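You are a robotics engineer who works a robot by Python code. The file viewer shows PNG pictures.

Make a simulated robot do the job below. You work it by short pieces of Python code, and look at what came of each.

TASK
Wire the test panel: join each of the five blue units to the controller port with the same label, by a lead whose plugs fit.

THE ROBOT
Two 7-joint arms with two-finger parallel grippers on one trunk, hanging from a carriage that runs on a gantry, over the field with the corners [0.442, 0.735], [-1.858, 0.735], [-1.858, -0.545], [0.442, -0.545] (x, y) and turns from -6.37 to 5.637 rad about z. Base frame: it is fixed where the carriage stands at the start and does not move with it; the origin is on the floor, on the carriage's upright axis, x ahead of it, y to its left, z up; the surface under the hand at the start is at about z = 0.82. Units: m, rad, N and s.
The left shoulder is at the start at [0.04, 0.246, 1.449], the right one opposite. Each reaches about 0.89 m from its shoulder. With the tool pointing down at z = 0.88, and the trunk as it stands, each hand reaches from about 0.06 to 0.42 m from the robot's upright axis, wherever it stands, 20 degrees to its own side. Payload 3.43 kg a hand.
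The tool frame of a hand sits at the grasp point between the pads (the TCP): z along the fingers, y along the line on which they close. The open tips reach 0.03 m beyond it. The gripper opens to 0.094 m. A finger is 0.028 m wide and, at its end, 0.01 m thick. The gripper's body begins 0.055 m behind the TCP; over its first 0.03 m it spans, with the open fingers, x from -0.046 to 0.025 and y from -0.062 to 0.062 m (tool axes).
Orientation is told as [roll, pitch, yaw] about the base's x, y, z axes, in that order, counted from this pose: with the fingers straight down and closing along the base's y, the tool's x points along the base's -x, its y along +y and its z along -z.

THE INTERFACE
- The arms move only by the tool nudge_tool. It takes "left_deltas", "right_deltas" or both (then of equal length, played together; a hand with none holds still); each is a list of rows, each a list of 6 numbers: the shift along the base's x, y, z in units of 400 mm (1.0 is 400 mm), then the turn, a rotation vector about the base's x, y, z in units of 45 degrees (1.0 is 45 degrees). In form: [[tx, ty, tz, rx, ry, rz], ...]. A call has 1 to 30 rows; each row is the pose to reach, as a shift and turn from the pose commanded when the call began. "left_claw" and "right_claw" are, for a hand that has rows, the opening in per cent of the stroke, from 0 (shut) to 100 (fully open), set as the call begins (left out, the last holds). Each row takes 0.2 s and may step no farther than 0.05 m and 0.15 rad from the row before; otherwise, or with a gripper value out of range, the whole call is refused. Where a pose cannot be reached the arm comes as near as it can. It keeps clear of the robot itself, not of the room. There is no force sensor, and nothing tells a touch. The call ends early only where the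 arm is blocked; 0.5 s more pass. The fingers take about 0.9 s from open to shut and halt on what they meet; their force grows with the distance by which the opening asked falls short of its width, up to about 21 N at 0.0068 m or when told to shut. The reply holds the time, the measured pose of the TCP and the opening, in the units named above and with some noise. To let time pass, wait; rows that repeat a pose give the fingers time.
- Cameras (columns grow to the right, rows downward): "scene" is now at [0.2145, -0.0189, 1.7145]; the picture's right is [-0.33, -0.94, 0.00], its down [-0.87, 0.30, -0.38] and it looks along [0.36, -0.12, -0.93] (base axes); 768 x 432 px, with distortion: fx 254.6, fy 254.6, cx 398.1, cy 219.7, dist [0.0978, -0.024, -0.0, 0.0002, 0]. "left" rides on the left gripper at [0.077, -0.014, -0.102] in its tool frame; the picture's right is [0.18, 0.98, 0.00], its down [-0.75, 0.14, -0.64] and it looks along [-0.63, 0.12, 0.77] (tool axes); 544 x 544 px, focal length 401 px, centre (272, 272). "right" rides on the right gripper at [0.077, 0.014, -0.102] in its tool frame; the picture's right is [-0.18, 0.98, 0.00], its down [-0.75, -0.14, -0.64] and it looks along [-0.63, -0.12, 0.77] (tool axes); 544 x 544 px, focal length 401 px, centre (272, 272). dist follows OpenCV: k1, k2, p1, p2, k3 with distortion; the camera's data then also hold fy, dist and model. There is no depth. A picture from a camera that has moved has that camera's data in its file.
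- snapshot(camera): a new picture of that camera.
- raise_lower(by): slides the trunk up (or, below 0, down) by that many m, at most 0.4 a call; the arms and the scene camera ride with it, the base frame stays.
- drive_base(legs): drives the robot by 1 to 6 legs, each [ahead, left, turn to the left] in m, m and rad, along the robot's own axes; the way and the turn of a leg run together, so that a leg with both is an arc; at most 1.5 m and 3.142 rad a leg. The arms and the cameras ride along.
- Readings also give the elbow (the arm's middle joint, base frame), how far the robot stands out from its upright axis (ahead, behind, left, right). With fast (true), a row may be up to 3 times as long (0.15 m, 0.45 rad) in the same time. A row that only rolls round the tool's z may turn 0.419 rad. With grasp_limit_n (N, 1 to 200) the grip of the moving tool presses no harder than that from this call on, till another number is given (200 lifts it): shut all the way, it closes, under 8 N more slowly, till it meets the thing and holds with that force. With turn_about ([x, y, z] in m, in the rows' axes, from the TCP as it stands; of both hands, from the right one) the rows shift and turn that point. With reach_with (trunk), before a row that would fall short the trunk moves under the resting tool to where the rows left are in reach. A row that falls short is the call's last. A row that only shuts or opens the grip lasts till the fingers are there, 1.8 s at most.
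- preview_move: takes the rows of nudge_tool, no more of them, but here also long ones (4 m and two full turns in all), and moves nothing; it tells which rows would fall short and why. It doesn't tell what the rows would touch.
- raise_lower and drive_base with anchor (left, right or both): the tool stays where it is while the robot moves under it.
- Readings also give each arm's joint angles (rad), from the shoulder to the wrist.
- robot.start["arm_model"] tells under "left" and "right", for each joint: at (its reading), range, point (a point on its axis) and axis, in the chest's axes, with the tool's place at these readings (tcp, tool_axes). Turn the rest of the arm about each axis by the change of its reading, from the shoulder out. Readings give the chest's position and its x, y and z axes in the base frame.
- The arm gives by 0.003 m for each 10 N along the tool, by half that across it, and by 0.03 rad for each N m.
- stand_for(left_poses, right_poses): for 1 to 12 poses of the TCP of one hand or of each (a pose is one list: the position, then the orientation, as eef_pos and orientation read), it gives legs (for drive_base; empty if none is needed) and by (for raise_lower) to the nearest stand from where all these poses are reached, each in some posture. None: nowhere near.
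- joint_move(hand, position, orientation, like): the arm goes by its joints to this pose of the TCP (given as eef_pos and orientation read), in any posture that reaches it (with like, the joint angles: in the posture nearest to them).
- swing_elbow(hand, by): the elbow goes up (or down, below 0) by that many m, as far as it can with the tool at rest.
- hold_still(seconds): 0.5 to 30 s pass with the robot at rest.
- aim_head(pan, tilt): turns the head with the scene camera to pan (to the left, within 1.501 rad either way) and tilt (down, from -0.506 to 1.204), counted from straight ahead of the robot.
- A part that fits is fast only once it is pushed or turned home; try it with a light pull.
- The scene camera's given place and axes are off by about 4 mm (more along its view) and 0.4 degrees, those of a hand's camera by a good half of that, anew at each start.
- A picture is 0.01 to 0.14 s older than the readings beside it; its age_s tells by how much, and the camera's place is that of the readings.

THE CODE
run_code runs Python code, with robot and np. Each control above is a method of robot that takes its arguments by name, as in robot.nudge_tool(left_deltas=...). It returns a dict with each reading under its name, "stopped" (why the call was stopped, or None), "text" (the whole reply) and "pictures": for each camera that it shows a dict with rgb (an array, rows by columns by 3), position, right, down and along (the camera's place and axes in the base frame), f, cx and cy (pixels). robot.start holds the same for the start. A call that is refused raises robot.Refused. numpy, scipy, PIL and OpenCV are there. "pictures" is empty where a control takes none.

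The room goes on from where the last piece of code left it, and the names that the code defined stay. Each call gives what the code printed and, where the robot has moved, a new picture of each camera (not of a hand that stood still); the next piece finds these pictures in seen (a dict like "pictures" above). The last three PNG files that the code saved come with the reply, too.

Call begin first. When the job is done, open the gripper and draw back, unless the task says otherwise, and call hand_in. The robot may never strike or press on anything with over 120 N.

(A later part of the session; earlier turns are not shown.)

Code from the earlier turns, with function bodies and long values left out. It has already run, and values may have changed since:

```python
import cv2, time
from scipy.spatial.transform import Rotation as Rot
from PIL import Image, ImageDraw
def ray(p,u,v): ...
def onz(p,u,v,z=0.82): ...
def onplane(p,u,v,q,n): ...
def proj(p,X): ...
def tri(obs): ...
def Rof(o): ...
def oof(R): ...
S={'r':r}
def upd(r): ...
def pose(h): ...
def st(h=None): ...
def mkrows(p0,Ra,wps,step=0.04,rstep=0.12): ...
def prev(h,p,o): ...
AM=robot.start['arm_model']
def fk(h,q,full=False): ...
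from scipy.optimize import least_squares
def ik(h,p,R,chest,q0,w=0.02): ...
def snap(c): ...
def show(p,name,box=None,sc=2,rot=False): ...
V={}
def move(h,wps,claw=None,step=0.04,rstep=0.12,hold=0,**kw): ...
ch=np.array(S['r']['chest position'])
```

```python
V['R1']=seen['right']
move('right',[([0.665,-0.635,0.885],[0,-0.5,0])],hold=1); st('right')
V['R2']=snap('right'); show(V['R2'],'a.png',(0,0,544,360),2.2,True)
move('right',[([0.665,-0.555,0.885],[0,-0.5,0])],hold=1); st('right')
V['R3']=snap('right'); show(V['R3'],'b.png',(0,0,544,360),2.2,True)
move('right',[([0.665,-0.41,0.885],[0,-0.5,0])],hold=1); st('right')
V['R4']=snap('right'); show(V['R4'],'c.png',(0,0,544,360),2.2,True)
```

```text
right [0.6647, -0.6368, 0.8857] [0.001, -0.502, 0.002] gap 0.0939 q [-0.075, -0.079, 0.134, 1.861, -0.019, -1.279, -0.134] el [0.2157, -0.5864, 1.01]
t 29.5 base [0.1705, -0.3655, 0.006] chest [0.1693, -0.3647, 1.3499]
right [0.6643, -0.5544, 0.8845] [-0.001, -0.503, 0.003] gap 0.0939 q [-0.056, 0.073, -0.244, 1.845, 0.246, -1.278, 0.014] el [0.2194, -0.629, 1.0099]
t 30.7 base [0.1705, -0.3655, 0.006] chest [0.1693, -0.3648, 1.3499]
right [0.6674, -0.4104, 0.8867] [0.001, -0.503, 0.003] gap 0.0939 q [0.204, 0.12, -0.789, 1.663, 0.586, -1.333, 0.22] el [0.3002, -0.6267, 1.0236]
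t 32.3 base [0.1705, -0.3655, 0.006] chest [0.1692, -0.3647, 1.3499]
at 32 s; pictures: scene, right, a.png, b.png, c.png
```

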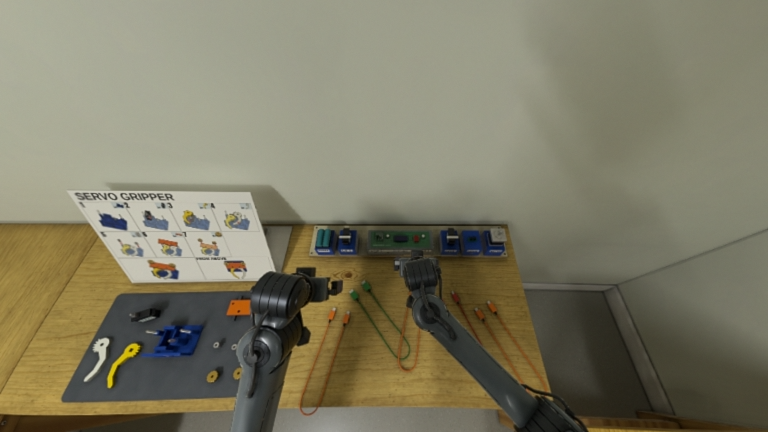

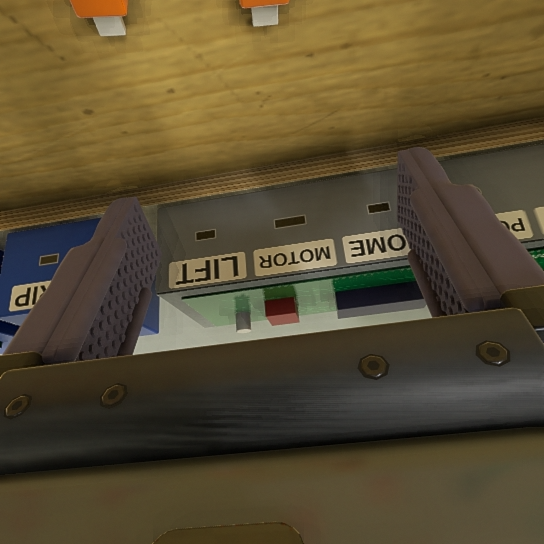

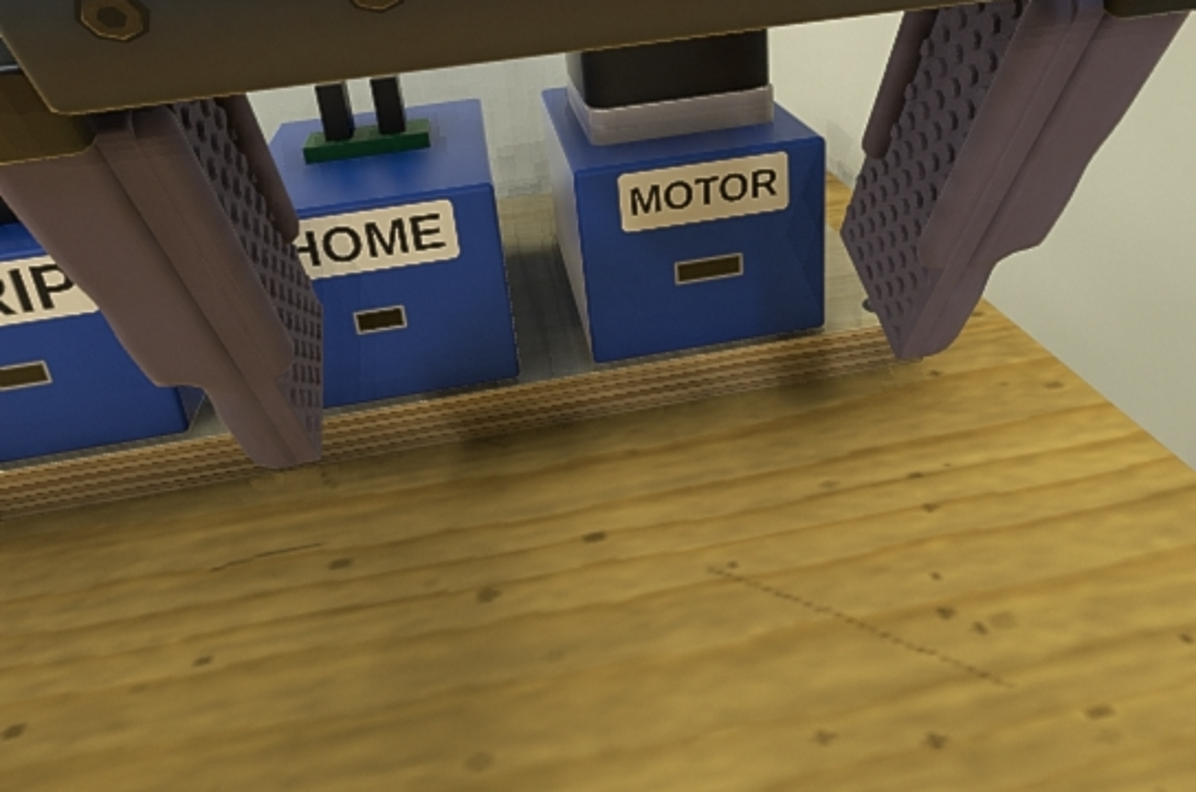

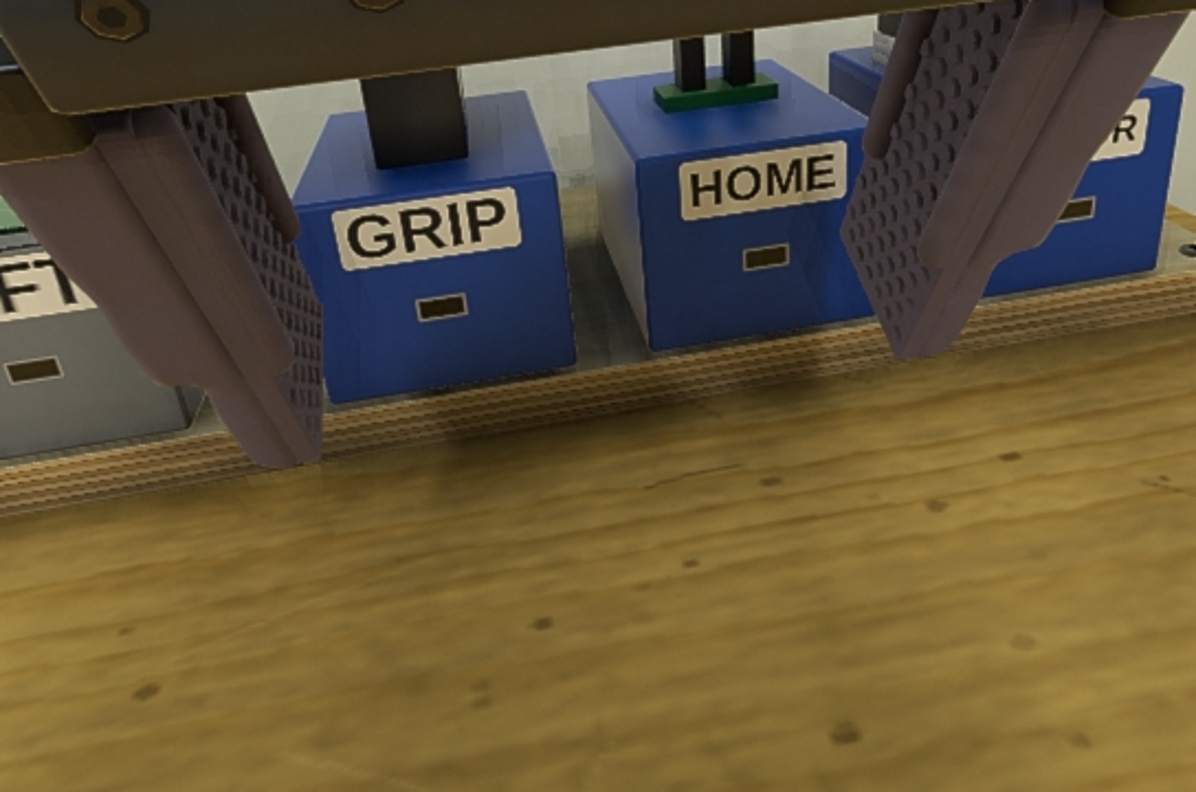

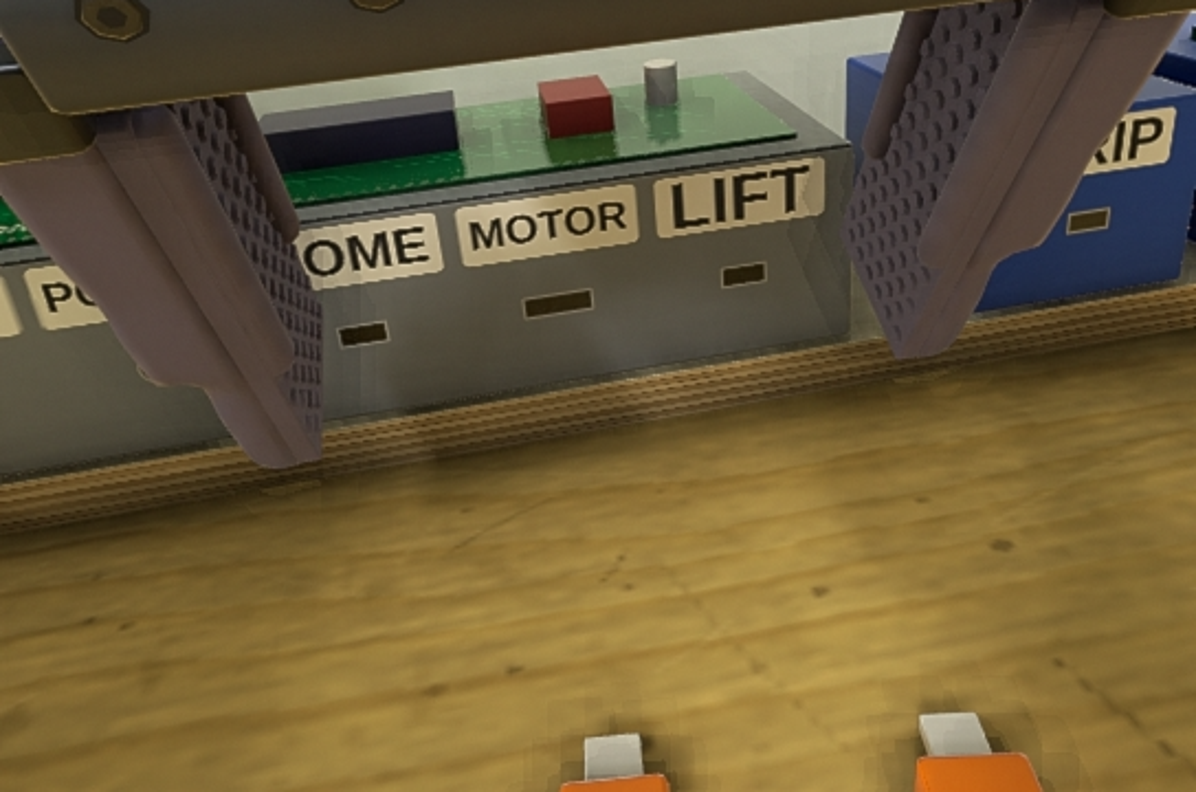

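```python
move('right',[([0.63,-0.42,0.9],[0,-0.2,0]),([0.62,-0.42,0.89],[0,0,0])],hold=1); st('right')
V['R5']=snap('right'); show(V['R5'],'a.png',(0,0,544,360),2.2,True)
move('right',[([0.60,-0.52,0.89],[0,0,0])],hold=1); st('right')
V['R6']=snap('right'); show(V['R6'],'b.png',(0,0,544,360),2.2,True)
move('right',[([0.58,-0.62,0.89],[0,0,0])],hold=1); st('right')
V['R7']=snap('right'); show(V['R7'],'c.png',(0,0,544,360),2.2,True)
```

```text
OFF [-0.0033  0.0015 -0.0018] [-0.003  0.007 -0.007] time_s: 34.4
left_eef_pos: [0.566, -0.1595, 0.9946]
left_orientation: [-0.001, -0.329, -0.007]
left_finger_gap: 0.094
left_joint angles: [-0.154, 0.068, -0.152, 2.286, -0.019, -1.801, 0.171]
left_elbow: [0.19, -0.1007, 1.0111]
right_eef_pos: [0.6167, -0.4185, 0.8882]
right_orientation: [-0.003, 0.007, -0.007]
right_finger_gap: 0.0939
right_joint angles: [0.201, -0.031, -0.534, 1.62, 0.304, -1.826, 0.248]
right_elbow: [0.3063, -0.5855, 1.0251]
right joints allow a turn about the tool's z of: [3.316, 0.0]
trunk travel left (down, up): [-0.582, 0.199]
robot x, y, heading: [0.1705, -0.3655, 0.006]
stands out: [0.496, 0.094, 0.321, 0.311]
chest position: [0.1701, -0.3635, 1.3506]
chest axes: [[1.0, 0.0063, 0.0], [-0.0063, 1.0, 0.0], [0.0, 0.0, 1.0]]
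head pan, tilt: [0.002, 1.051]
right [0.6167, -0.4185, 0.8882] [-0.003, 0.007, -0.007] gap 0.0939 q [0.201, -0.031, -0.534, 1.62, 0.304, -1.826, 0.248] el [0.3063, -0.5855, 1.0251]
t 34.4 base [0.1705, -0.3655, 0.006] chest [0.1701, -0.3635, 1.3506]
OFF [ 0.0028 -0.0012  0.0034] [ 0.    -0.007  0.002] time_s: 36.0
left_eef_pos: [0.5672, -0.1573, 0.9938]
left_orientation: [-0.001, -0.329, -0.007]
left_finger_gap: 0.094
left_joint angles: [-0.152, 0.066, -0.152, 2.288, -0.019, -1.803, 0.171]
left_elbow: [0.1866, -0.1008, 1.0127]
right_eef_pos: [0.6028, -0.5212, 0.8934]
right_orientation: [0.0, -0.007, 0.002]
right_finger_gap: 0.0939
right_joint angles: [0.035, -0.024, -0.195, 1.82, -0.061, -1.852, 0.26]
right_elbow: [0.2541, -0.5951, 1.0119]
right joints allow a turn about the tool's z of: [3.491, 0.0]
trunk travel left (down, up): [-0.582, 0.199]
robot x, y, heading: [0.1705, -0.3654, 0.006]
stands out: [0.478, 0.094, 0.321, 0.305]
chest position: [0.1691, -0.3643, 1.3497]
chest axes: [[1.0, 0.0064, 0.0002], [-0.0064, 1.0, 0.0003], [-0.0002, -0.0003, 1.0]]
head pan, tilt: [0.002, 1.051]
right [0.6028, -0.5212, 0.8934] [0.0, -0.007, 0.002] gap 0.0939 q [0.035, -0.024, -0.195, 1.82, -0.061, -1.852, 0.26] el [0.2541, -0.5951, 1.0119]
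t 36.0 base [0.1705, -0.3654, 0.006] chest [0.1691, -0.3643, 1.3497]
OFF [ 0.009   0.0459 -0.0001] [0.002 0.001 0.002] time_s: 37.6
left_eef_pos: [0.567, -0.1575, 0.9937]
left_orientation: [-0.001, -0.329, -0.007]
left_finger_gap: 0.094
left_joint angles: [-0.154, 0.068, -0.152, 2.286, -0.019, -1.801, 0.171]
left_elbow: [0.1866, -0.1008, 1.0127]
right_eef_pos: [0.589, -0.5741, 0.8899]
right_orientation: [0.002, 0.001, 0.002]
right_finger_gap: 0.0939
right_joint angles: [0.019, -0.197, 0.19, 1.838, -0.67, -1.887, 0.463]
right_elbow: [0.2449, -0.5489, 1.0196]
right hand out of reach, approached as far as the arm can: row 2 (row 2: the arm would meet the robot's body; short by 0.011 m and 0.0 rad)
right joints allow a turn about the tool's z of: [3.491, 0.0]
trunk travel left (down, up): [-0.582, 0.199]
robot x, y, heading: [0.1705, -0.3654, 0.006]
stands out: [0.471, 0.094, 0.321, 0.313]
chest position: [0.1689, -0.3644, 1.3501]
chest axes: [[1.0, 0.0064, 0.0], [-0.0064, 1.0, 0.0002], [0.0, -0.0002, 1.0]]
head pan, tilt: [0.002, 1.051]
right [0.589, -0.5741, 0.8899] [0.002, 0.001, 0.002] gap 0.0939 q [0.019, -0.197, 0.19, 1.838, -0.67, -1.887, 0.463] el [0.2449, -0.5489, 1.0196]
t 37.6 base [0.1705, -0.3654, 0.006] chest [0.1689, -0.3644, 1.3501]
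at 38 s; pictures: scene, right, a.png, b.png, c.png
```

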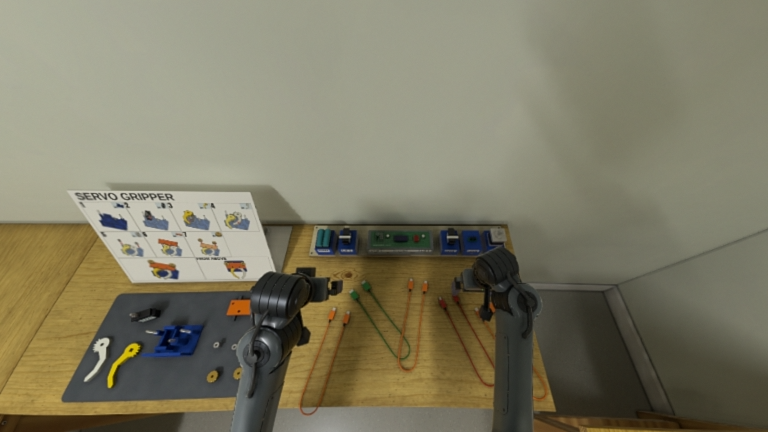

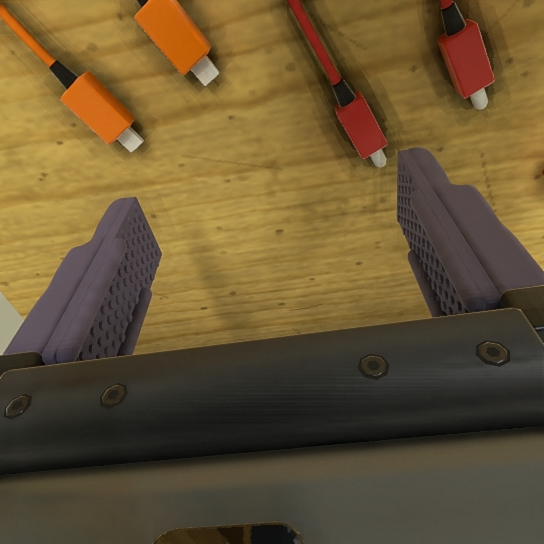

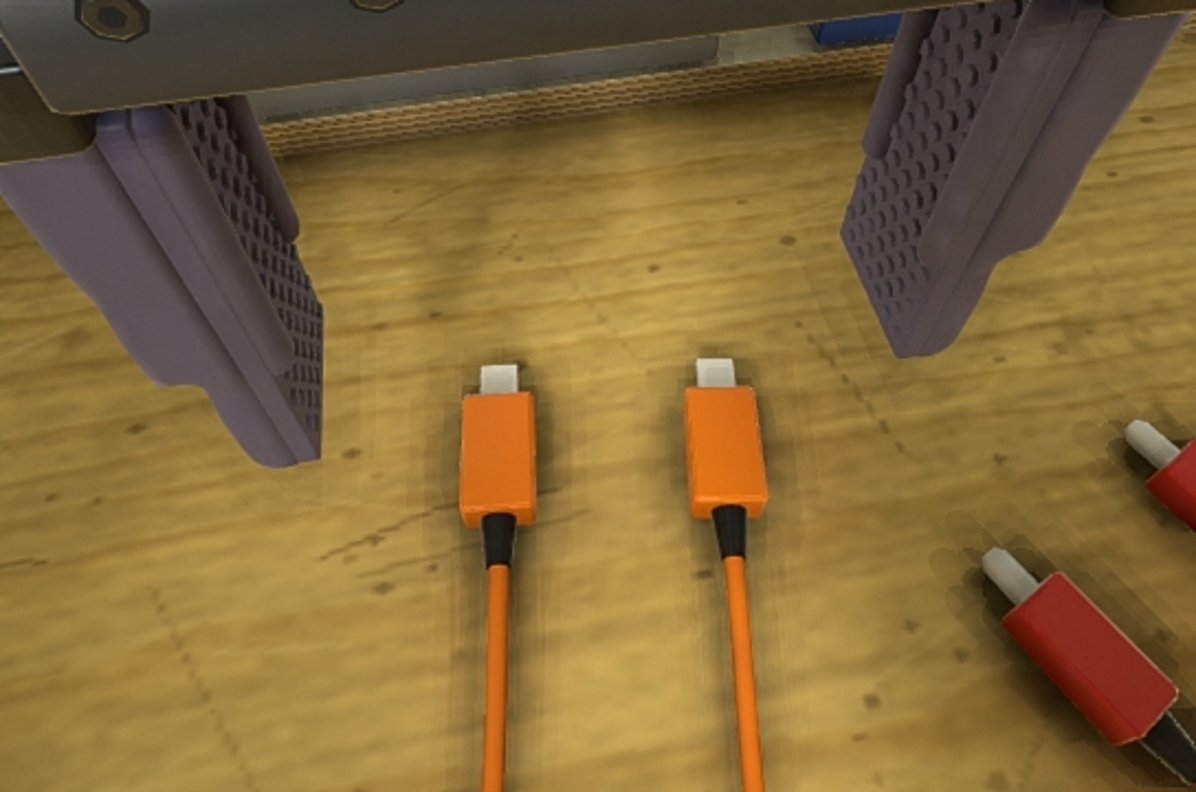

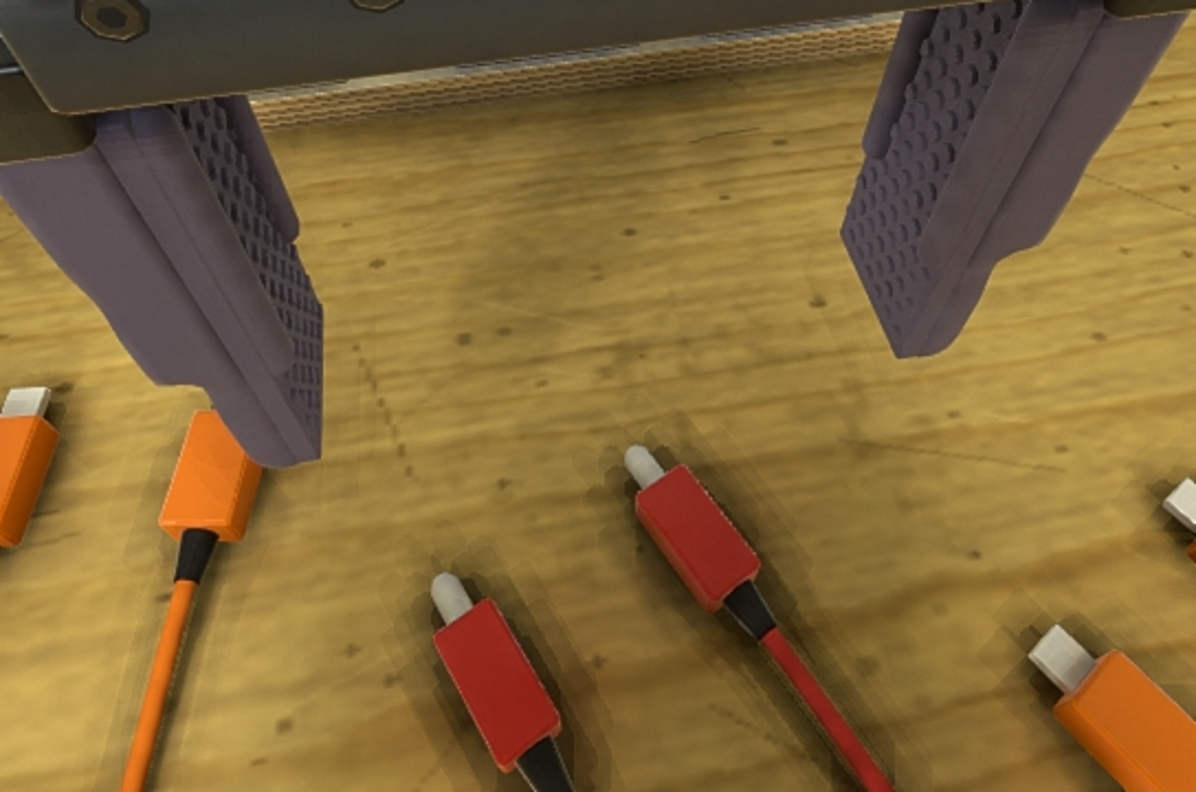

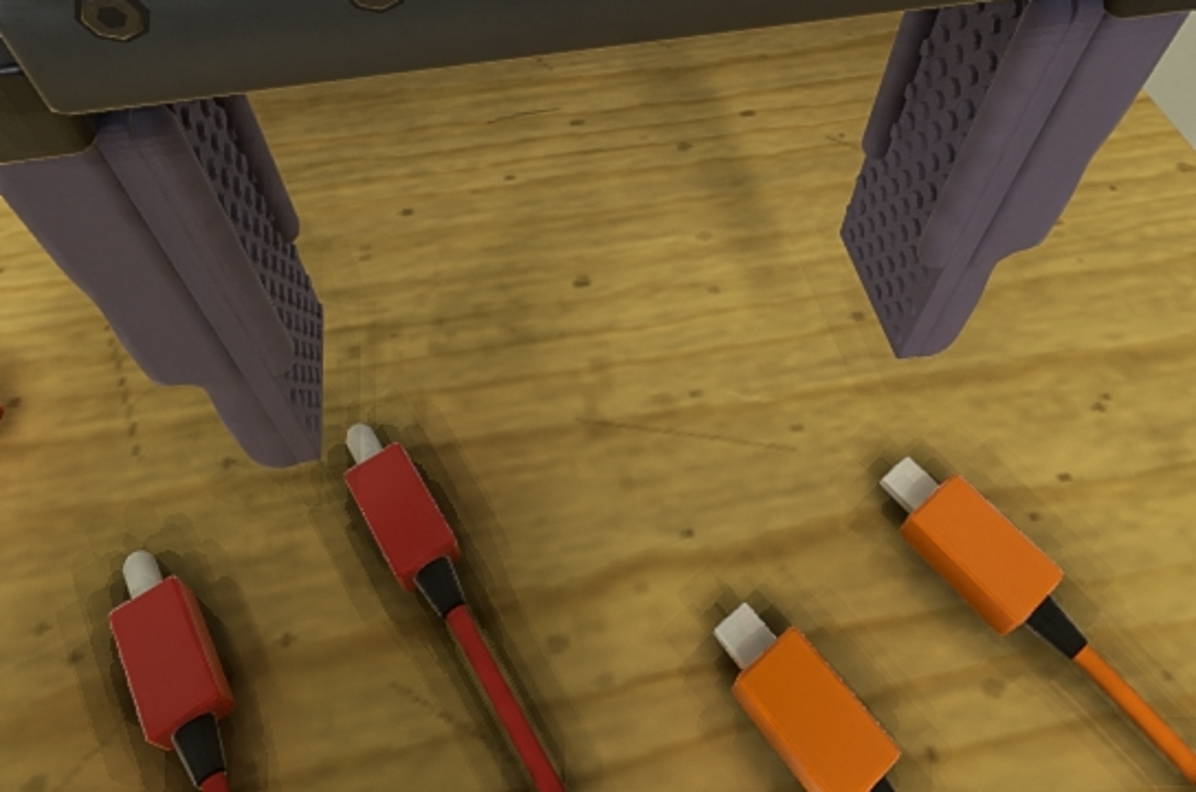

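```python
def snapx(c):
    r=robot.snapshot(camera=c); p=r['pictures'][c]
    if c+'_eef_pos' in r: S['r']=r
    if c!='scene': p['tcp'],p['Rt']=pose(c)
    return p
r=robot.snapshot(camera='right'); print(r.keys(), r['text'])
def move(h,wps,claw=None,step=0.04,rstep=0.12,hold=0,**kw):
    p0,Ra=pose(h)
    wps=[(np.array(p,float),(Rof(o) if np.size(o)==3 else o)) for p,o in wps]
    rows=mkrows(p0,Ra,wps,step,rstep); rows+= [rows[-1]]*hold
    assert len(rows)<=30,len(rows)
    a={h+'_deltas':rows}
    if claw is not None: a[h+'_claw']=claw
    r=upd(robot.nudge_tool(**a,**kw))
    p,R=pose(h); e=p-wps[-1][0]; er=Rot.from_matrix(R@wps[-1][1].T).as_rotvec()
    odd=[l for l in r['text'].split('\n') if 'row' in l or 'block' in l or 'reach' in l]
    if odd or np.linalg.norm(e)>0.006 or np.linalg.norm(er)>0.03: print('OFF',e,er,odd)
    return r
CAL=[]
for p,o in [([0.62,-0.47,0.92],[0,-0.3,0]),([0.65,-0.45,0.90],[0,-0.3,0.6]),([0.65,-0.43,0.90],[0.3,-0.3,0.3]),([0.65,-0.45,0.90],[0,-0.3,-0.5]),([0.65,-0.47,0.91],[-0.3,-0.3,-0.2]),([0.64,-0.45,0.92],[0,-0.65,0]),([0.68,-0.43,0.93],[0,-0.1,0]),([0.66,-0.43,0.89],[0,-0.3,0])]:
    move('right',[(p,o)],hold=2); st('right'); CAL.append(snapx('right'))
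W=np.vstack([np.hstack([c['rgb'] for c in CAL[:4]]),np.hstack([c['rgb'] for c in CAL[4:]])]); Image.fromarray(W).save('a.png')
```

```text
dict_keys(['stopped', 'text', 'taken', 'pictures']) taken
right [0.6199, -0.4724, 0.9182] [0.0, -0.298, -0.003] gap 0.0939 q [0.038, 0.021, -0.265, 1.894, -0.628, -1.655, 0.897] el [0.2536, -0.6047, 1.0115]
t 38.8 base [0.1705, -0.3655, 0.006] chest [0.1687, -0.3645, 1.3501]
right [0.6497, -0.4484, 0.8999] [0.003, -0.303, 0.597] gap 0.0939 q [0.11, -0.155, -0.044, 1.705, -0.904, -1.559, 0.356] el [0.2788, -0.5552, 1.0179]
t 40.4 base [0.1705, -0.3655, 0.006] chest [0.1688, -0.3646, 1.3501]
OFF [-0.0003 -0.0159  0.0007] [-0.2195 -0.1081  0.1802] ["right hand out of reach, approached as far as the arm can: row 1 (row 1: the arm would meet the robot's body; short by 0.004 m and 0.07 rad)"]
right [0.6497, -0.4459, 0.9007] [0.044, -0.307, 0.558] gap 0.0939 q [0.108, -0.197, 0.002, 1.7, -0.904, -1.569, 0.342] el [0.2799, -0.5439, 1.022]
t 40.9 base [0.1705, -0.3654, 0.006] chest [0.1689, -0.3642, 1.3501]
right [0.6496, -0.4503, 0.9014] [0.0, -0.302, -0.499] gap 0.0939 q [0.234, 0.136, -0.581, 1.702, -0.227, -1.682, 1.299] el [0.3153, -0.639, 1.0259]
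t 43.2 base [0.1705, -0.3655, 0.006] chest [0.1689, -0.3646, 1.3501]
right [0.6511, -0.4709, 0.9086] [-0.304, -0.299, -0.205] gap 0.0939 q [0.332, 0.147, -0.642, 1.63, -0.407, -1.857, 1.236] el [0.3442, -0.6406, 1.0376]
t 44.3 base [0.1705, -0.3655, 0.006] chest [0.1688, -0.3645, 1.3502]
right [0.6396, -0.4508, 0.9212] [-0.001, -0.651, 0.004] gap 0.0939 q [0.44, 0.56, -1.049, 1.93, -0.325, -1.33, 1.45] el [0.3538, -0.766, 1.0838]
t 45.9 base [0.1705, -0.3654, 0.006] chest [0.1688, -0.3645, 1.3502]
right [0.6792, -0.4285, 0.9289] [0.001, -0.096, -0.003] gap 0.0939 q [0.29, -0.113, -0.321, 1.576, -0.192, -1.798, 0.532] el [0.3377, -0.5608, 1.0373]
t 48.1 base [0.1705, -0.3655, 0.006] chest [0.1687, -0.3647, 1.3496]
right [0.6605, -0.4317, 0.8906] [-0.003, -0.307, 0.0] gap 0.0939 q [0.183, 0.08, -0.517, 1.684, -0.155, -1.539, 0.684] el [0.3003, -0.6253, 1.0201]
t 49.3 base [0.1705, -0.3655, 0.006] chest [0.1688, -0.3647, 1.3496]
at 49 s; pictures: scene, right
```

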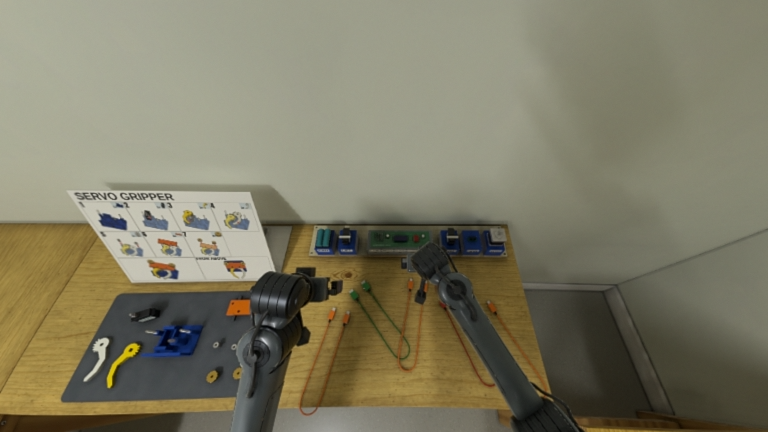

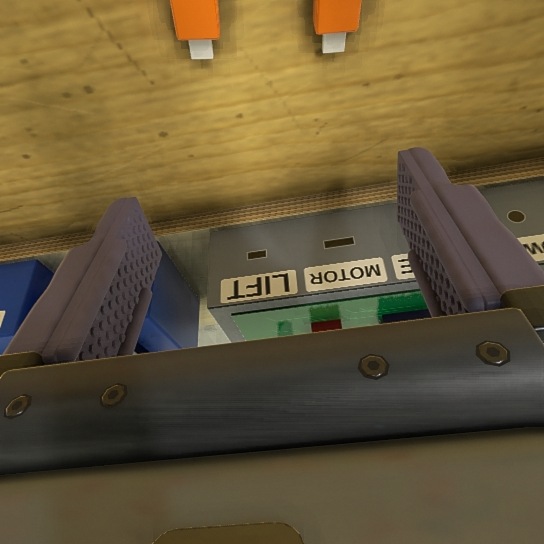

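```python
def CR(p): return np.column_stack([p['right'],p['down'],p['along']])
def orth(M):
    u,_,vt=np.linalg.svd(M); return u@vt
def corr(p,x,dv=None):
    R=orth(CR(p)); q=dict(p)
    pos=np.array(p['position'])+R@x[:3]; R2=R@Rot.from_rotvec(x[3:6]).as_matrix()
    if dv is not None: pos=pos+dv[:3]; R2=Rot.from_rotvec(dv[3:]).as_matrix()@R2
    q.update(position=pos,right=R2[:,0],down=R2[:,1],along=R2[:,2]); return q
maskR=np.full((544,544),255,np.uint8)
for poly in ([(0,348),(65,245),(105,195),(140,190),(168,252),(158,300),(142,346),(425,308),(402,262),(392,215),(394,145),(430,142),(455,180),(480,180),(544,262),(544,544),(0,544)],):
    cv2.fillPoly(maskR,[np.array(poly)],0)
def ortho(p,x0,x1,y0,y1,z,res=0.0004,mask=None):
    xs=np.arange(x1,x0,-res);ys=np.arange(y1,y0,-res)
    Y,X=np.meshgrid(ys,xs); Pw=np.stack([X.ravel(),Y.ravel(),np.full(X.size,z)],1)
    uv=proj(p,Pw).astype(np.float32).reshape(X.shape+(2,))
    # pixel centres: cx=272 on a 544 grid -> array index = u-0.5
    im=cv2.remap(p['rgb'],uv[...,0]-0.5,uv[...,1]-0.5,cv2.INTER_CUBIC)
    m=cv2.remap(mask if mask is not None else np.full(p['rgb'].shape[:2],255,np.uint8),uv[...,0]-0.5,uv[...,1]-0.5,cv2.INTER_NEAREST)
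    m[((Pw-p['position'])@p['along']).reshape(X.shape)<0.02]=0
    return im,m,xs,ys
views=CAL+[V[k] for k in ['R2','R3','R4','R5','R6','R7']]
def tracks(views,xc,z,box,mask,res=0.0004,hw=20,sr=14,xmax=0.712):
    O=[]
    for p in views:
        im,m,xs,ys=ortho(corr(p,xc),*box,z,res,mask)
        hsv=cv2.cvtColor(im,cv2.COLOR_RGB2HSV)
        wood=((hsv[...,0]>16)&(hsv[...,0]<30)&(hsv[...,1]>70)).astype(np.uint8)
        wood=cv2.morphologyEx(wood,cv2.MORPH_CLOSE,np.ones((3,3),np.uint8))
        m=(m>0)&(wood>0); m[xs>xmax]=False
        g=np.log(cv2.cvtColor(im,cv2.COLOR_RGB2GRAY).astype(np.float32)+5); g=cv2.GaussianBlur(g,(0,0),1.2)-cv2.GaussianBlur(g,(0,0),5)
        mm=cv2.erode(m.astype(np.uint8),np.ones((2*hw+13,2*hw+13),np.uint8),borderValue=0)
        O.append((g,mm))
    T=[]
    for i in range(hw+sr,len(xs)-hw-sr,30):
        for j in range(hw+sr,len(ys)-hw-sr,30):
            ok=[k for k,(g,m) in enumerate(O) if m[i,j]]
            if len(ok)<2: continue
            X=np.array([xs[i],ys[j],z]); k0=min(ok,key=lambda k:np.linalg.norm(views[k]['position']-X))
            t=O[k0][0][i-hw:i+hw+1,j-hw:j+hw+1]; ob=[(k0,proj(corr(views[k0],xc),X))]
            for k in ok:
                if k==k0: continue
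                c=cv2.matchTemplate(O[k][0][i-hw-sr:i+hw+sr+1,j-hw-sr:j+hw+sr+1],t,cv2.TM_CCOEFF_NORMED)
                a,b=np.unravel_index(c.argmax(),c.shape)
                if c[a,b]<0.7 or min(a,b)==0 or max(a,b)==2*sr: continue
                da=0.5*(c[a-1,b]-c[a+1,b])/(c[a-1,b]-2*c[a,b]+c[a+1,b]); db=0.5*(c[a,b-1]-c[a,b+1])/(c[a,b-1]-2*c[a,b]+c[a,b+1])
                ob.append((k,proj(corr(views[k],xc),X-res*np.array([a+da-sr,b+db-sr,0]))))
            if len(ob)>1: T.append(ob)
    return T
def onzv(p,uv,z):
    d=np.outer((uv[:,0]-p['cx'])/p['f'],p['right'])+np.outer((uv[:,1]-p['cy'])/p['f'],p['down'])+p['along']
    return p['position']+d*((z-p['position'][2])/d[:,2])[:,None]
def ba(views,T,x0,sp=0.0003,sr=0.0007):
    vi=np.array([k for ob in T for k,_ in ob]); ti=np.array([t for t,ob in enumerate(T) for _ in ob]); uv=np.array([u for ob in T for _,u in ob]); n=len(views); cnt=np.bincount(ti)
    def f(x):
        Pw=np.zeros((len(vi),3))
        for k in range(n):
            s=vi==k
            if s.any(): Pw[s]=onzv(corr(views[k],x[:6],x[7+6*k:13+6*k]),uv[s],x[6])
        m=np.stack([np.bincount(ti,Pw[:,a])/cnt for a in range(2)],1)
        e=(Pw[:,:2]-m[ti]).ravel()/0.0003
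        e=np.sign(e)*np.sqrt(2*(np.sqrt(1+e*e)-1))
        return np.r_[e,(x[7:].reshape(n,6)/([sp]*3+[sr]*3)).ravel(),x[:3]/0.003,x[3:6]/0.005]
    s=least_squares(f,np.r_[x0,np.zeros(6*n)],x_scale=1e-3)
    C=np.linalg.inv(s.jac.T@s.jac)
    print('n',len(vi),'rms',np.sqrt(np.mean(s.fun[:2*len(vi)]**2))*0.3,'mm'); print(s.x[:7]*1000,np.sqrt(np.diag(C))[:7]*1000)
    return s.x
t0=time.time()
T=tracks(views,np.zeros(6),0.82,(0.5,0.73,-0.72,-0.25),maskR); print(len(T),time.time()-t0)
x=ba(views,T,np.r_[np.zeros(6),0.82]); print(x[7:].reshape(-1,6)*1000)
```

```text
232 7.040958404541016
n 1170 rms 0.05143190540262606 mm
[  0.0446   0.2061  -2.6242  -2.8026   0.2433  -0.1868 820.1135] [0.3605 0.4236 0.3256 0.7721 0.9166 0.7569 0.4615]
[[ 0.7071 -0.2564  0.2391 -1.2724 -0.7563 -0.0762]
 [-0.3376  0.3753 -0.6288  0.1683  0.8299  0.1934]
 [ 0.0913 -0.1792 -0.4563 -0.5026  0.2095 -0.0912]
 [-0.2637  0.6284 -0.2182  1.1963  0.0611 -0.369 ]
 [-0.4654 -0.4559 -0.7378  0.1184  0.832  -0.0078]
 [-0.2224 -0.3559  0.4563 -0.3198 -0.3968 -0.3671]
 [ 0.072   0.3637 -0.2352  0.5722  0.0504  0.2136]
 [ 0.8065  0.6686  0.2313  0.5266 -0.636   0.7171]
 [ 0.2195 -0.2894 -0.4131  0.0409  0.2283 -0.3908]
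 [-0.1921 -0.4842  0.5919 -0.1294 -0.2895 -0.4936]
 [-0.4929 -0.3279  0.0909  0.0426  0.3374 -0.4012]
 [ 0.1673 -0.2595  0.5131 -0.4632 -0.5054  0.1446]
 [-0.3948 -0.3095  0.4205 -0.7509 -0.0789  0.4153]
 [ 0.3052  0.8819  0.1464  1.1466 -0.4647  0.0744]]
at 49 s; pictures: none, as the robot has not moved
```

```python
XC=x[:6].copy()
vc=[corr(views[k],XC,x[7+6*k:13+6*k]) for k in range(len(views))]
def front(p,xp,y,z,w=0.03,h=0.02,res=0.0001):
    ys=np.arange(y+w/2,y-w/2,-res); zs=np.arange(z+h/2,z-h/2,-res)
    Y,Z=np.meshgrid(ys,zs); Pw=np.stack([np.full(Y.size,xp),Y.ravel(),Z.ravel()],1)
    uv=proj(p,Pw).astype(np.float32).reshape(Y.shape+(2,))
    return cv2.remap(p['rgb'],uv[...,0]-0.5,uv[...,1]-0.5,cv2.INTER_CUBIC),ys,zs
def o2(u,v): return (544-u/2.2,360-v/2.2)
print(tri([(vc[10],*o2(744,274)),(vc[9],*o2(33,370)),(vc[7],257,255)]))
print(tri([(vc[10],*o2(558,304)),(vc[7],339,242)]))
print(tri([(vc[10],*o2(1088,220)),(vc[9],*o2(441,307)),(vc[8],*o2(22,376))]))
print(tri([(vc[9],*o2(766,257)),(vc[8],*o2(380,319))]))
print(tri([(corr(V['R1'],XC),230,117),(vc[8],*o2(709,269))]))
print(tri([(V['L1'],*o2(478,269)),(V['L0'],295,213)]))
print(tri([(V['L1'],*o2(831,324)),(V['L2'],*o2(64,203))]))
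print(tri([(V['L3'],*o2(23,191)),(V['L2'],*o2(453,263))]))
print(tri([(vc[7],516,216),(V['L2'],*o2(642,292))]))
print(tri([(vc[10],*o2(363,334)),(V['L2'],*o2(841,323))]))
```

```text
(array([ 0.7118, -0.4456,  0.8525]), [array([-0.1, -0.2]), array([-0. ,  0.3]), array([ 0. , -0.1])])
(array([ 0.7111, -0.4053,  0.8526]), [array([-0.3, -0.2]), array([0.3, 0.2])])
(array([ 0.7119, -0.526 ,  0.8524]), [array([ 0. , -0.3]), array([-0.2,  0. ]), array([0.2, 0.3])])
(array([ 0.7119, -0.5965,  0.8526]), [array([0. , 0.2]), array([-0. , -0.2])])
(array([ 0.7103, -0.6661,  0.8535]), [array([-0.9, -0.1]), array([1.4, 0.1])])
(array([ 0.7086, -0.1239,  0.8537]), [array([-3.3,  0.8]), array([ 1.8, -0.5])])
(array([ 0.7079, -0.1949,  0.8534]), [array([0. , 0.1]), array([ 0. , -0.1])])
(array([ 0.7097, -0.2839,  0.8524]), [array([-0. ,  0.2]), array([ 0. , -0.2])])
(array([ 0.7133, -0.3241,  0.8508]), [array([-0.2, -0.3]), array([0.1, 0.4])])
(array([ 0.7115, -0.365 ,  0.8521]), [array([-0.2, -1.1]), array([-0.1,  1.2])])
at 49 s; pictures: none, as the robot has not moved
```

```python
PORT={'uPOWER':-0.124,'uLIFT':-0.1945,'cGRIP':-0.2839,'cPOWER':-0.3243,'cHOME':-0.3648,'cMOTOR':-0.4053,'cLIFT':-0.4456,'uGRIP':-0.526,'uHOME':-0.5965,'uMOTOR':-0.667}
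XL=np.zeros(6)
pv={'uPOWER':V['L1'],'uLIFT':V['L1'],'cGRIP':V['L2'],'cPOWER':V['L2'],'cHOME':vc[10],'cMOTOR':vc[10],'cLIFT':vc[10],'uGRIP':vc[9],'uHOME':vc[9],'uMOTOR':vc[8]}
ims=[]
for k,y in PORT.items():
    im,ys,zs=front(pv[k],0.7118 if pv[k] in [] or k not in('uPOWER','uLIFT','cGRIP','cPOWER') else 0.709,y,0.8525,0.024,0.016)
    im=im[:160,:240].copy(); cv2.putText(im,k,(3,14),0,0.5,(255,255,0),1)
    for a in range(0,240,10): im[-6:,a]=255
    ims.append(im)
Image.fromarray(np.vstack([np.hstack(ims[:5]),np.hstack(ims[5:])])).save('a.png')
# plug B1 corners
def o3(u,v): return o2(u,v)
print('B2 rear-left top',tri([(vc[11],*o2(692,501)),(vc[12],*o2(161,526))]))
print('B2 rear-right top',tri([(vc[11],*o2(767,498)),(vc[12],*o2(231,527))]))
print('B1 front right top',tri([(vc[11],*o2(532,392)),(vc[12],*o2(43,417))]))
print('B1 tip right top',tri([(vc[11],*o2(517,365)),(vc[12],*o2(51,388))]))
print('R2 front r top',tri([(vc[12],*o2(683,465)),(vc[13],*o2(399,443))]))
im,m,xs,ys=ortho(vc[11],0.57,0.65,-0.47,-0.37,0.83,0.0001); Image.fromarray(im).save('b.png')
im,m,xs,ys=ortho(vc[13],0.52,0.61,-0.66,-0.48,0.83,0.00015); Image.fromarray(im).save('c.png')
```

```text
B2 rear-left top (array([ 0.5978, -0.4333,  0.8273]), [array([-0. , -0.3]), array([-0. ,  0.3])])
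B2 rear-right top (array([ 0.5949, -0.4471,  0.8286]), [array([-0.1, -1.1]), array([-0.1,  1.1])])
B1 front right top (array([ 0.6254, -0.4066,  0.8285]), [array([-0. , -0.4]), array([-0. ,  0.4])])
B1 tip right top (array([ 0.6346, -0.4045,  0.8244]), [array([-0., -0.]), array([-0.,  0.])])
R2 front r top (array([ 0.5905, -0.535 ,  0.8283]), [array([ 0., -0.]), array([-0.,  0.])])
at 49 s; pictures: a.png, b.png, c.png
```

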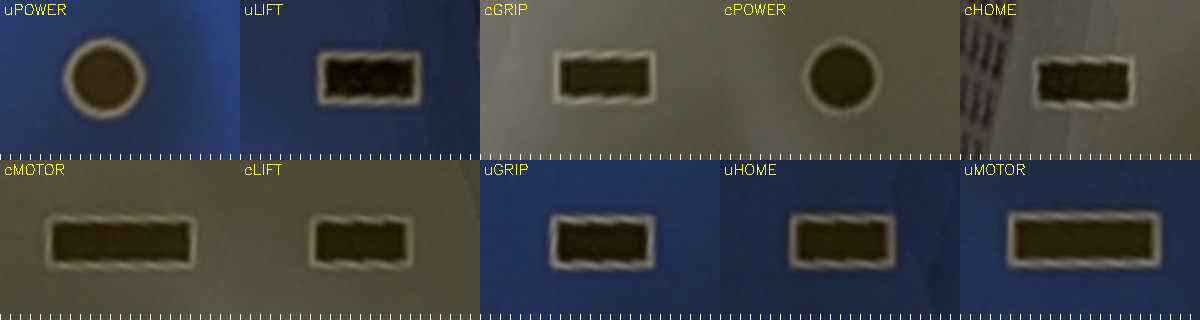

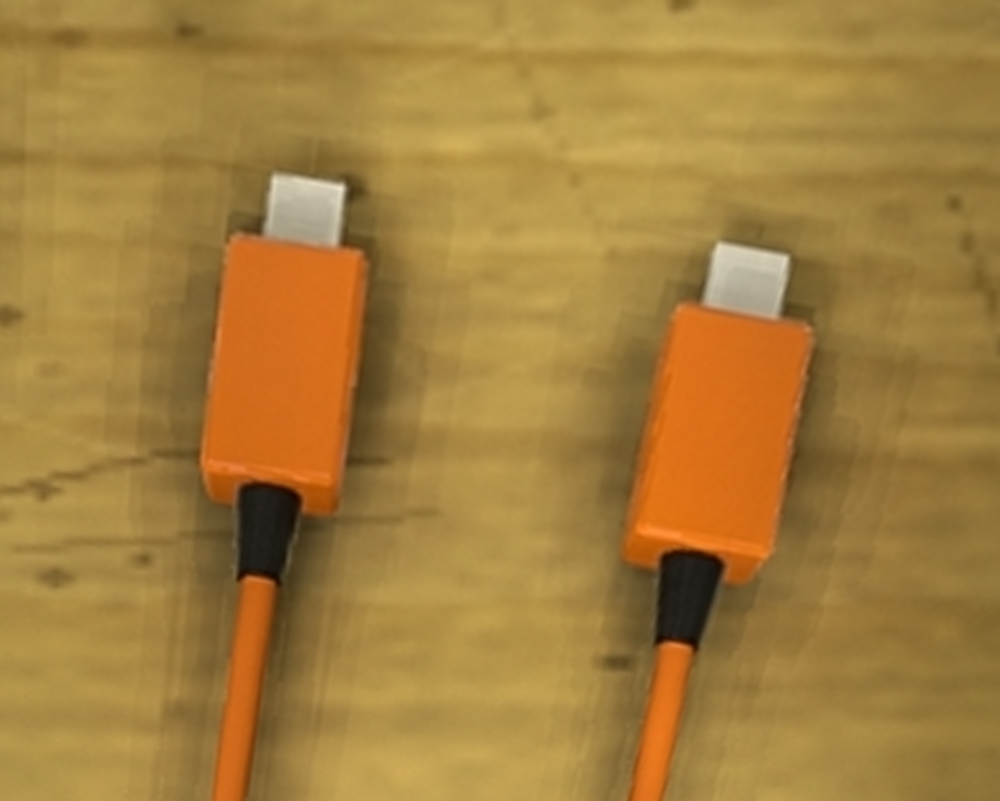

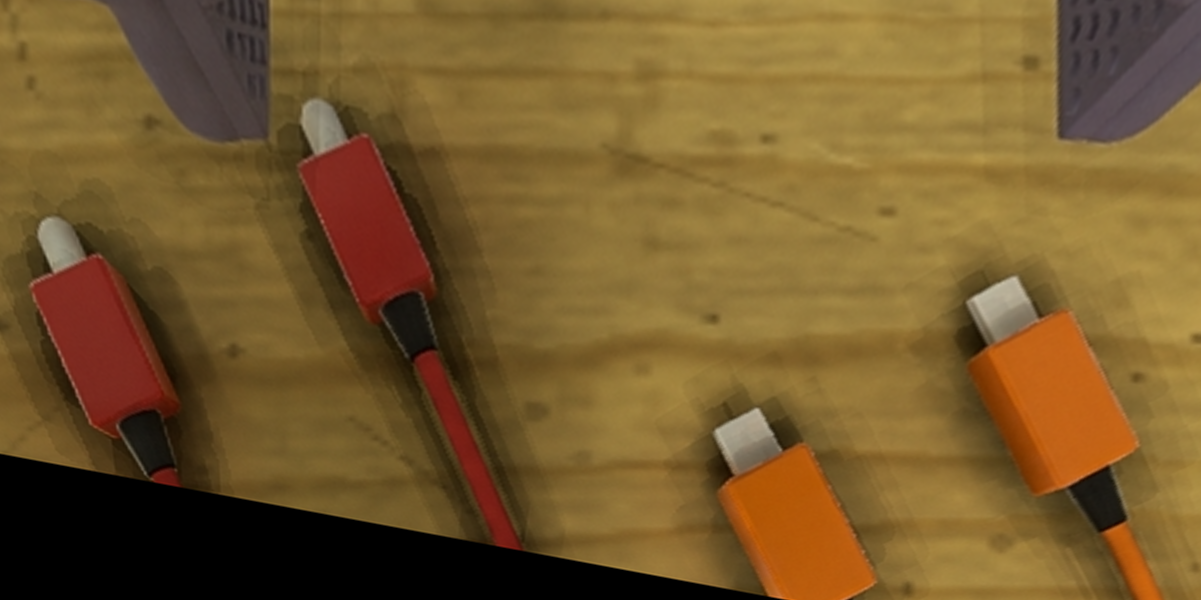

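```python
# camera in tool frame (corrected)
Ms=[];ps=[]
for c in CAL:
    q=corr(c,XC); Ms.append(c['Rt'].T@CR(q)); ps.append(c['Rt'].T@(q['position']-c['tcp']))
print(np.array(ps)); Mc=orth(np.mean(Ms,0)); pc=np.mean(ps,0); print(Mc,pc)
def tcam(p):
    q=dict(p); q.update(position=pc,right=Mc[:,0],down=Mc[:,1],along=Mc[:,2]); return q
def sideview(p,yy,res=0.0001):
    xs=np.arange(0.03,-0.03,-res); zs=np.arange(-0.03,0.04,res)
    X,Z=np.meshgrid(xs,zs); Pw=np.stack([X.ravel(),np.full(X.size,yy),Z.ravel()],1)
    uv=proj(tcam(p),Pw).astype(np.float32).reshape(X.shape+(2,))
    im=cv2.remap(p['rgb'],uv[...,0]-0.5,uv[...,1]-0.5,cv2.INTER_CUBIC)
    for a in range(0,im.shape[1],100): im[:,a]=(0,255,0) if a!=300 else (255,0,0)
    for a in range(0,im.shape[0],100): im[a,:]=(0,255,0) if a!=300 else (255,0,0)
    return im
Image.fromarray(np.hstack([sideview(V['R6'],-0.047),sideview(V['R6'],0.047)])).save('a.png')
for uv in [o2(900,358),o2(842,232),o2(320,459),o2(323,305)]:
    print(onplane(tcam(V['R6']),*uv,[0,-0.047 if uv[0]<272 else 0.047,0],np.array([0,1,0])))
```

```text
[[ 0.0797  0.0145 -0.1059]
 [ 0.08    0.0142 -0.1053]
 [ 0.0793  0.0151 -0.1053]
 [ 0.0777  0.0137 -0.103 ]
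 [ 0.0787  0.0142 -0.1049]
 [ 0.0789  0.0164 -0.104 ]
 [ 0.0795  0.0141 -0.1045]
 [ 0.0807  0.0149 -0.1043]]
[[-0.1833 -0.7519 -0.6333]
 [ 0.9831 -0.1406 -0.1177]
 [-0.0005 -0.6441  0.7649]] [ 0.0793  0.0146 -0.1047]
[ 0.0172 -0.047   0.023 ]
[-0.0092 -0.047   0.023 ]
[0.0152 0.047  0.0275]
[-0.0139  0.047   0.0277]
at 49 s; pictures: a.png
```

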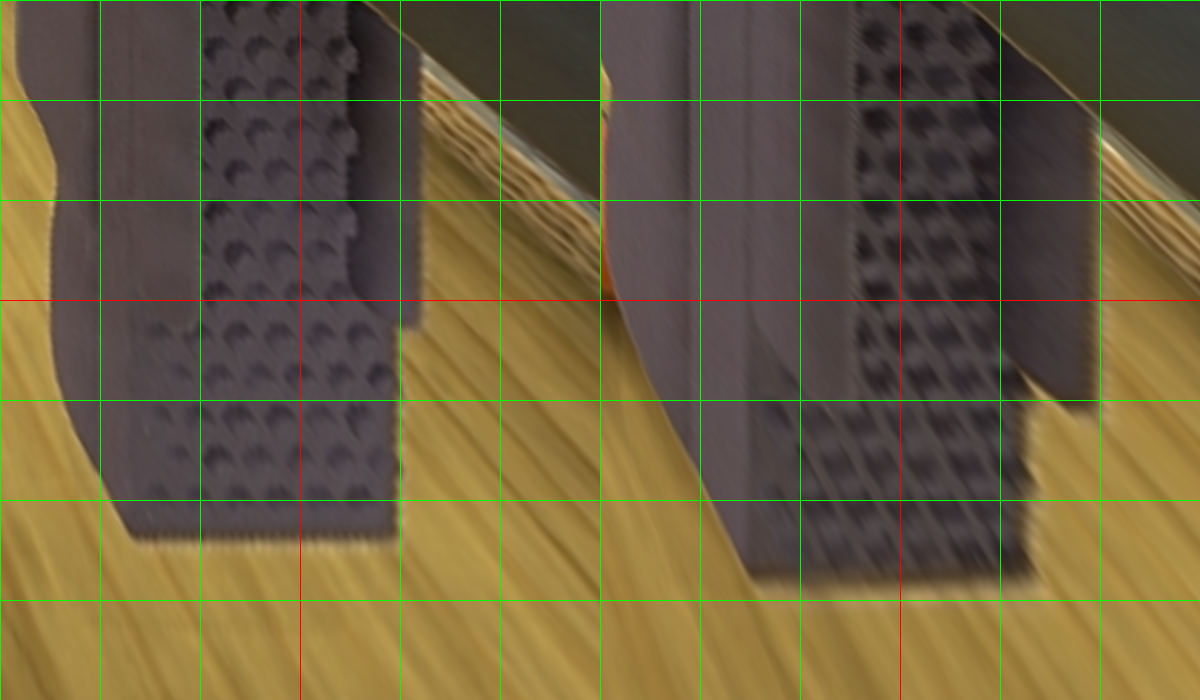

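```python
a,b=corr(V['R0'],XC),corr(V['R1'],XC)
print('shaft top',tri([(a,280,288),(b,247,239)]))
print('motor top front corner',tri([(a,244,254),(b,213,202)]))
print('motor top front corner2',tri([(a,304,245),(b,269,195)]))
print('box top corner', onplane(vc[8],*o2(823,137),[0.7118,0,0],np.array([1,0,0])),onplane(vc[8],*o2(823,327),[0.7118,0,0],np.array([1,0,0])))
print('home posts',tri([(a,362,222),(b,324,178)]))
rng=np.random.default_rng(0)
def iks(h,p,o,ch,n=12):
    rg=np.array(AM[h]['range']); out=[]
    for i in range(n):
        q,e,m,el=ik(h,np.array(p),Rof(o),np.array(ch),rng.uniform(rg[:,0],rg[:,1]),w=0.05)
        if e<0.02 and not any(np.abs(q-u[0]).max()<0.2 for u in out): out.append((q,m,el))
    return out
for ch in ([0.27,-0.36,1.42],[0.32,-0.36,1.45]):
  for p,o in [([0.696,-0.667,0.878],[0,-0.15,0]),([0.696,-0.45,0.878],[0,-0.15,0]),([0.55,-0.55,0.853],[0,-0.15,0.4])]:
    print(ch,p)
    for q,m,el in iks('right',p,o,ch): print('   ',q.round(2),round(m,2),el.round(2))
```

```text
shaft top (array([ 0.7444, -0.6659,  0.9391]), [array([ 0.4, -0.2]), array([-0.4,  0.2])])
motor top front corner (array([ 0.7125, -0.6826,  0.9236]), [array([ 1.6, -0.9]), array([-1.5,  0.8])])
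motor top front corner2 (array([ 0.7224, -0.6442,  0.9189]), [array([ 1.1, -0.7]), array([-1. ,  0.7])])
box top corner [ 0.7118 -0.6931  0.8792] [ 0.7118 -0.6934  0.8333]
home posts (array([ 0.7417, -0.6027,  0.8991]), [array([ 0., -0.]), array([-0.,  0.])])
[0.27, -0.36, 1.42] [0.696, -0.667, 0.878]
    [ 0.71  0.92 -1.28  1.63 -0.98 -0.57  2.01] 0.48 [ 0.47 -0.86  1.25]
    [ 1.48 -0.4   2.45  1.68  0.61 -0.31 -2.79] 0.0 [ 0.63 -0.49  1.37]
[0.27, -0.36, 1.42] [0.696, -0.45, 0.878]
    [ 0.08  0.1  -0.41  1.58 -0.65 -1.46  1.07] 0.5 [ 0.37 -0.63  1.09]
    [ 0.81  0.42 -1.39  1.49 -1.19 -0.78  2.4 ] 0.28 [ 0.55 -0.72  1.2 ]
[0.27, -0.36, 1.42] [0.55, -0.55, 0.853]
    [ 0.27  0.83 -1.1   1.93 -0.9  -0.94  1.65] 0.56 [ 0.39 -0.84  1.18]
    [ 0.04  0.74 -0.8   1.92 -0.95 -1.02  1.47] 0.52 [ 0.34 -0.82  1.16]
[0.32, -0.36, 1.45] [0.696, -0.667, 0.878]
    [ 0.41  0.93 -1.04  1.69 -0.91 -0.69  1.87] 0.55 [ 0.46 -0.86  1.25]
[0.32, -0.36, 1.45] [0.696, -0.45, 0.878]
    [ 0.22  0.32 -0.73  1.57 -1.05 -1.24  1.77] 0.42 [ 0.45 -0.69  1.13]
    [ 0.09  0.25 -0.59  1.61 -0.84 -1.34  1.44] 0.63 [ 0.42 -0.67  1.12]
    [-0.07  0.15 -0.54  1.67 -0.06 -1.4   0.62] 0.55 [ 0.36 -0.64  1.11]
    [-0.01  0.2  -0.54  1.65 -0.48 -1.39  1.04] 0.6 [ 0.38 -0.66  1.11]
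[0.32, -0.36, 1.45] [0.55, -0.55, 0.853]
    [ 0.03  0.84 -1.03  1.94 -0.6  -0.99  1.34] 0.58 [ 0.38 -0.84  1.2 ]
    [-0.33  0.64 -0.58  1.94 -0.54 -1.09  0.92] 0.57 [ 0.29 -0.79  1.17]
    [-0.14  0.77 -0.82  1.94 -0.59 -1.03  1.18] 0.58 [ 0.35 -0.83  1.19]
at 49 s; pictures: none, as the robot has not moved
```

```python
move('right',[([0.62,-0.46,0.95],[0,-0.3,0])])
upd(robot.raise_lower(by=0.08))
print(prev('left',[0.47,0.02,1.15],[0,-0.9,0.5]))
move('left',[([0.53,-0.1,1.1],[0,-0.7,0.2]),([0.47,0.02,1.15],[0,-0.9,0.5])]); st()
move('right',[([0.60,-0.48,0.98],[0,-0.15,0])],claw=0); st('right')
for i in range(5):
    upd(robot.hold_still(seconds=0.5)); print(S['r']['right_eef_pos'],S['r']['right_orientation'],S['r']['chest position'],S['r']['right_finger_gap'])
```

```text
left hand would fall short: row 3, 4, 5, 6, 7 (row 3: joint 4 at its end (1 is at the shoulder); short by 0.008 m and 0.035 rad; the last pose is in reach with the trunk moved by 0.1 m; with reach_with the robot looks for a place from which the rows are in reach)
OFF [ 0.0631 -0.1249 -0.0537] [-0.078   0.2163 -0.3133] ['left hand out of reach, approached as far as the arm can: row 4 (row 4: joint 4 at its end (1 is at the shoulder); short by 0.005 m and 0.035 rad)']
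left [0.5331, -0.1049, 1.0963] [-0.001, -0.671, 0.186] gap 0.094 q [-0.396, 0.611, -0.209, 2.508, -0.033, -1.419, 0.808] el [0.1242, 0.0667, 1.1584]
right [0.6205, -0.4595, 1.0283] [-0.001, -0.298, -0.001] gap 0.0939 q [0.07, 0.073, -0.417, 1.958, -0.194, -1.724, 0.62] el [0.2632, -0.6235, 1.0914]
t 53.0 base [0.1705, -0.3655, 0.006] chest [0.1696, -0.3639, 1.4289]
right [0.5985, -0.4799, 0.9807] [0.003, -0.148, 0.003] gap 0.0 q [0.0, 0.009, -0.304, 1.878, -0.197, -1.737, 0.499] el [0.2377, -0.6039, 1.0929]
t 54.3 base [0.1705, -0.3655, 0.006] chest [0.1696, -0.3639, 1.4289]
[0.5983, -0.48, 0.9805] [0.003, -0.148, 0.003] [0.1696, -0.364, 1.4289] 0.0
[0.5983, -0.48, 0.9805] [0.003, -0.148, 0.003] [0.1696, -0.364, 1.4289] 0.0
[0.5983, -0.48, 0.9805] [0.003, -0.148, 0.003] [0.1696, -0.364, 1.4289] 0.0
[0.5983, -0.48, 0.9805] [0.003, -0.148, 0.003] [0.1696, -0.364, 1.4289] 0.0
[0.5983, -0.48, 0.9805] [0.003, -0.148, 0.003] [0.1696, -0.364, 1.4289] 0.0
at 57 s; pictures: scene, right, left
```

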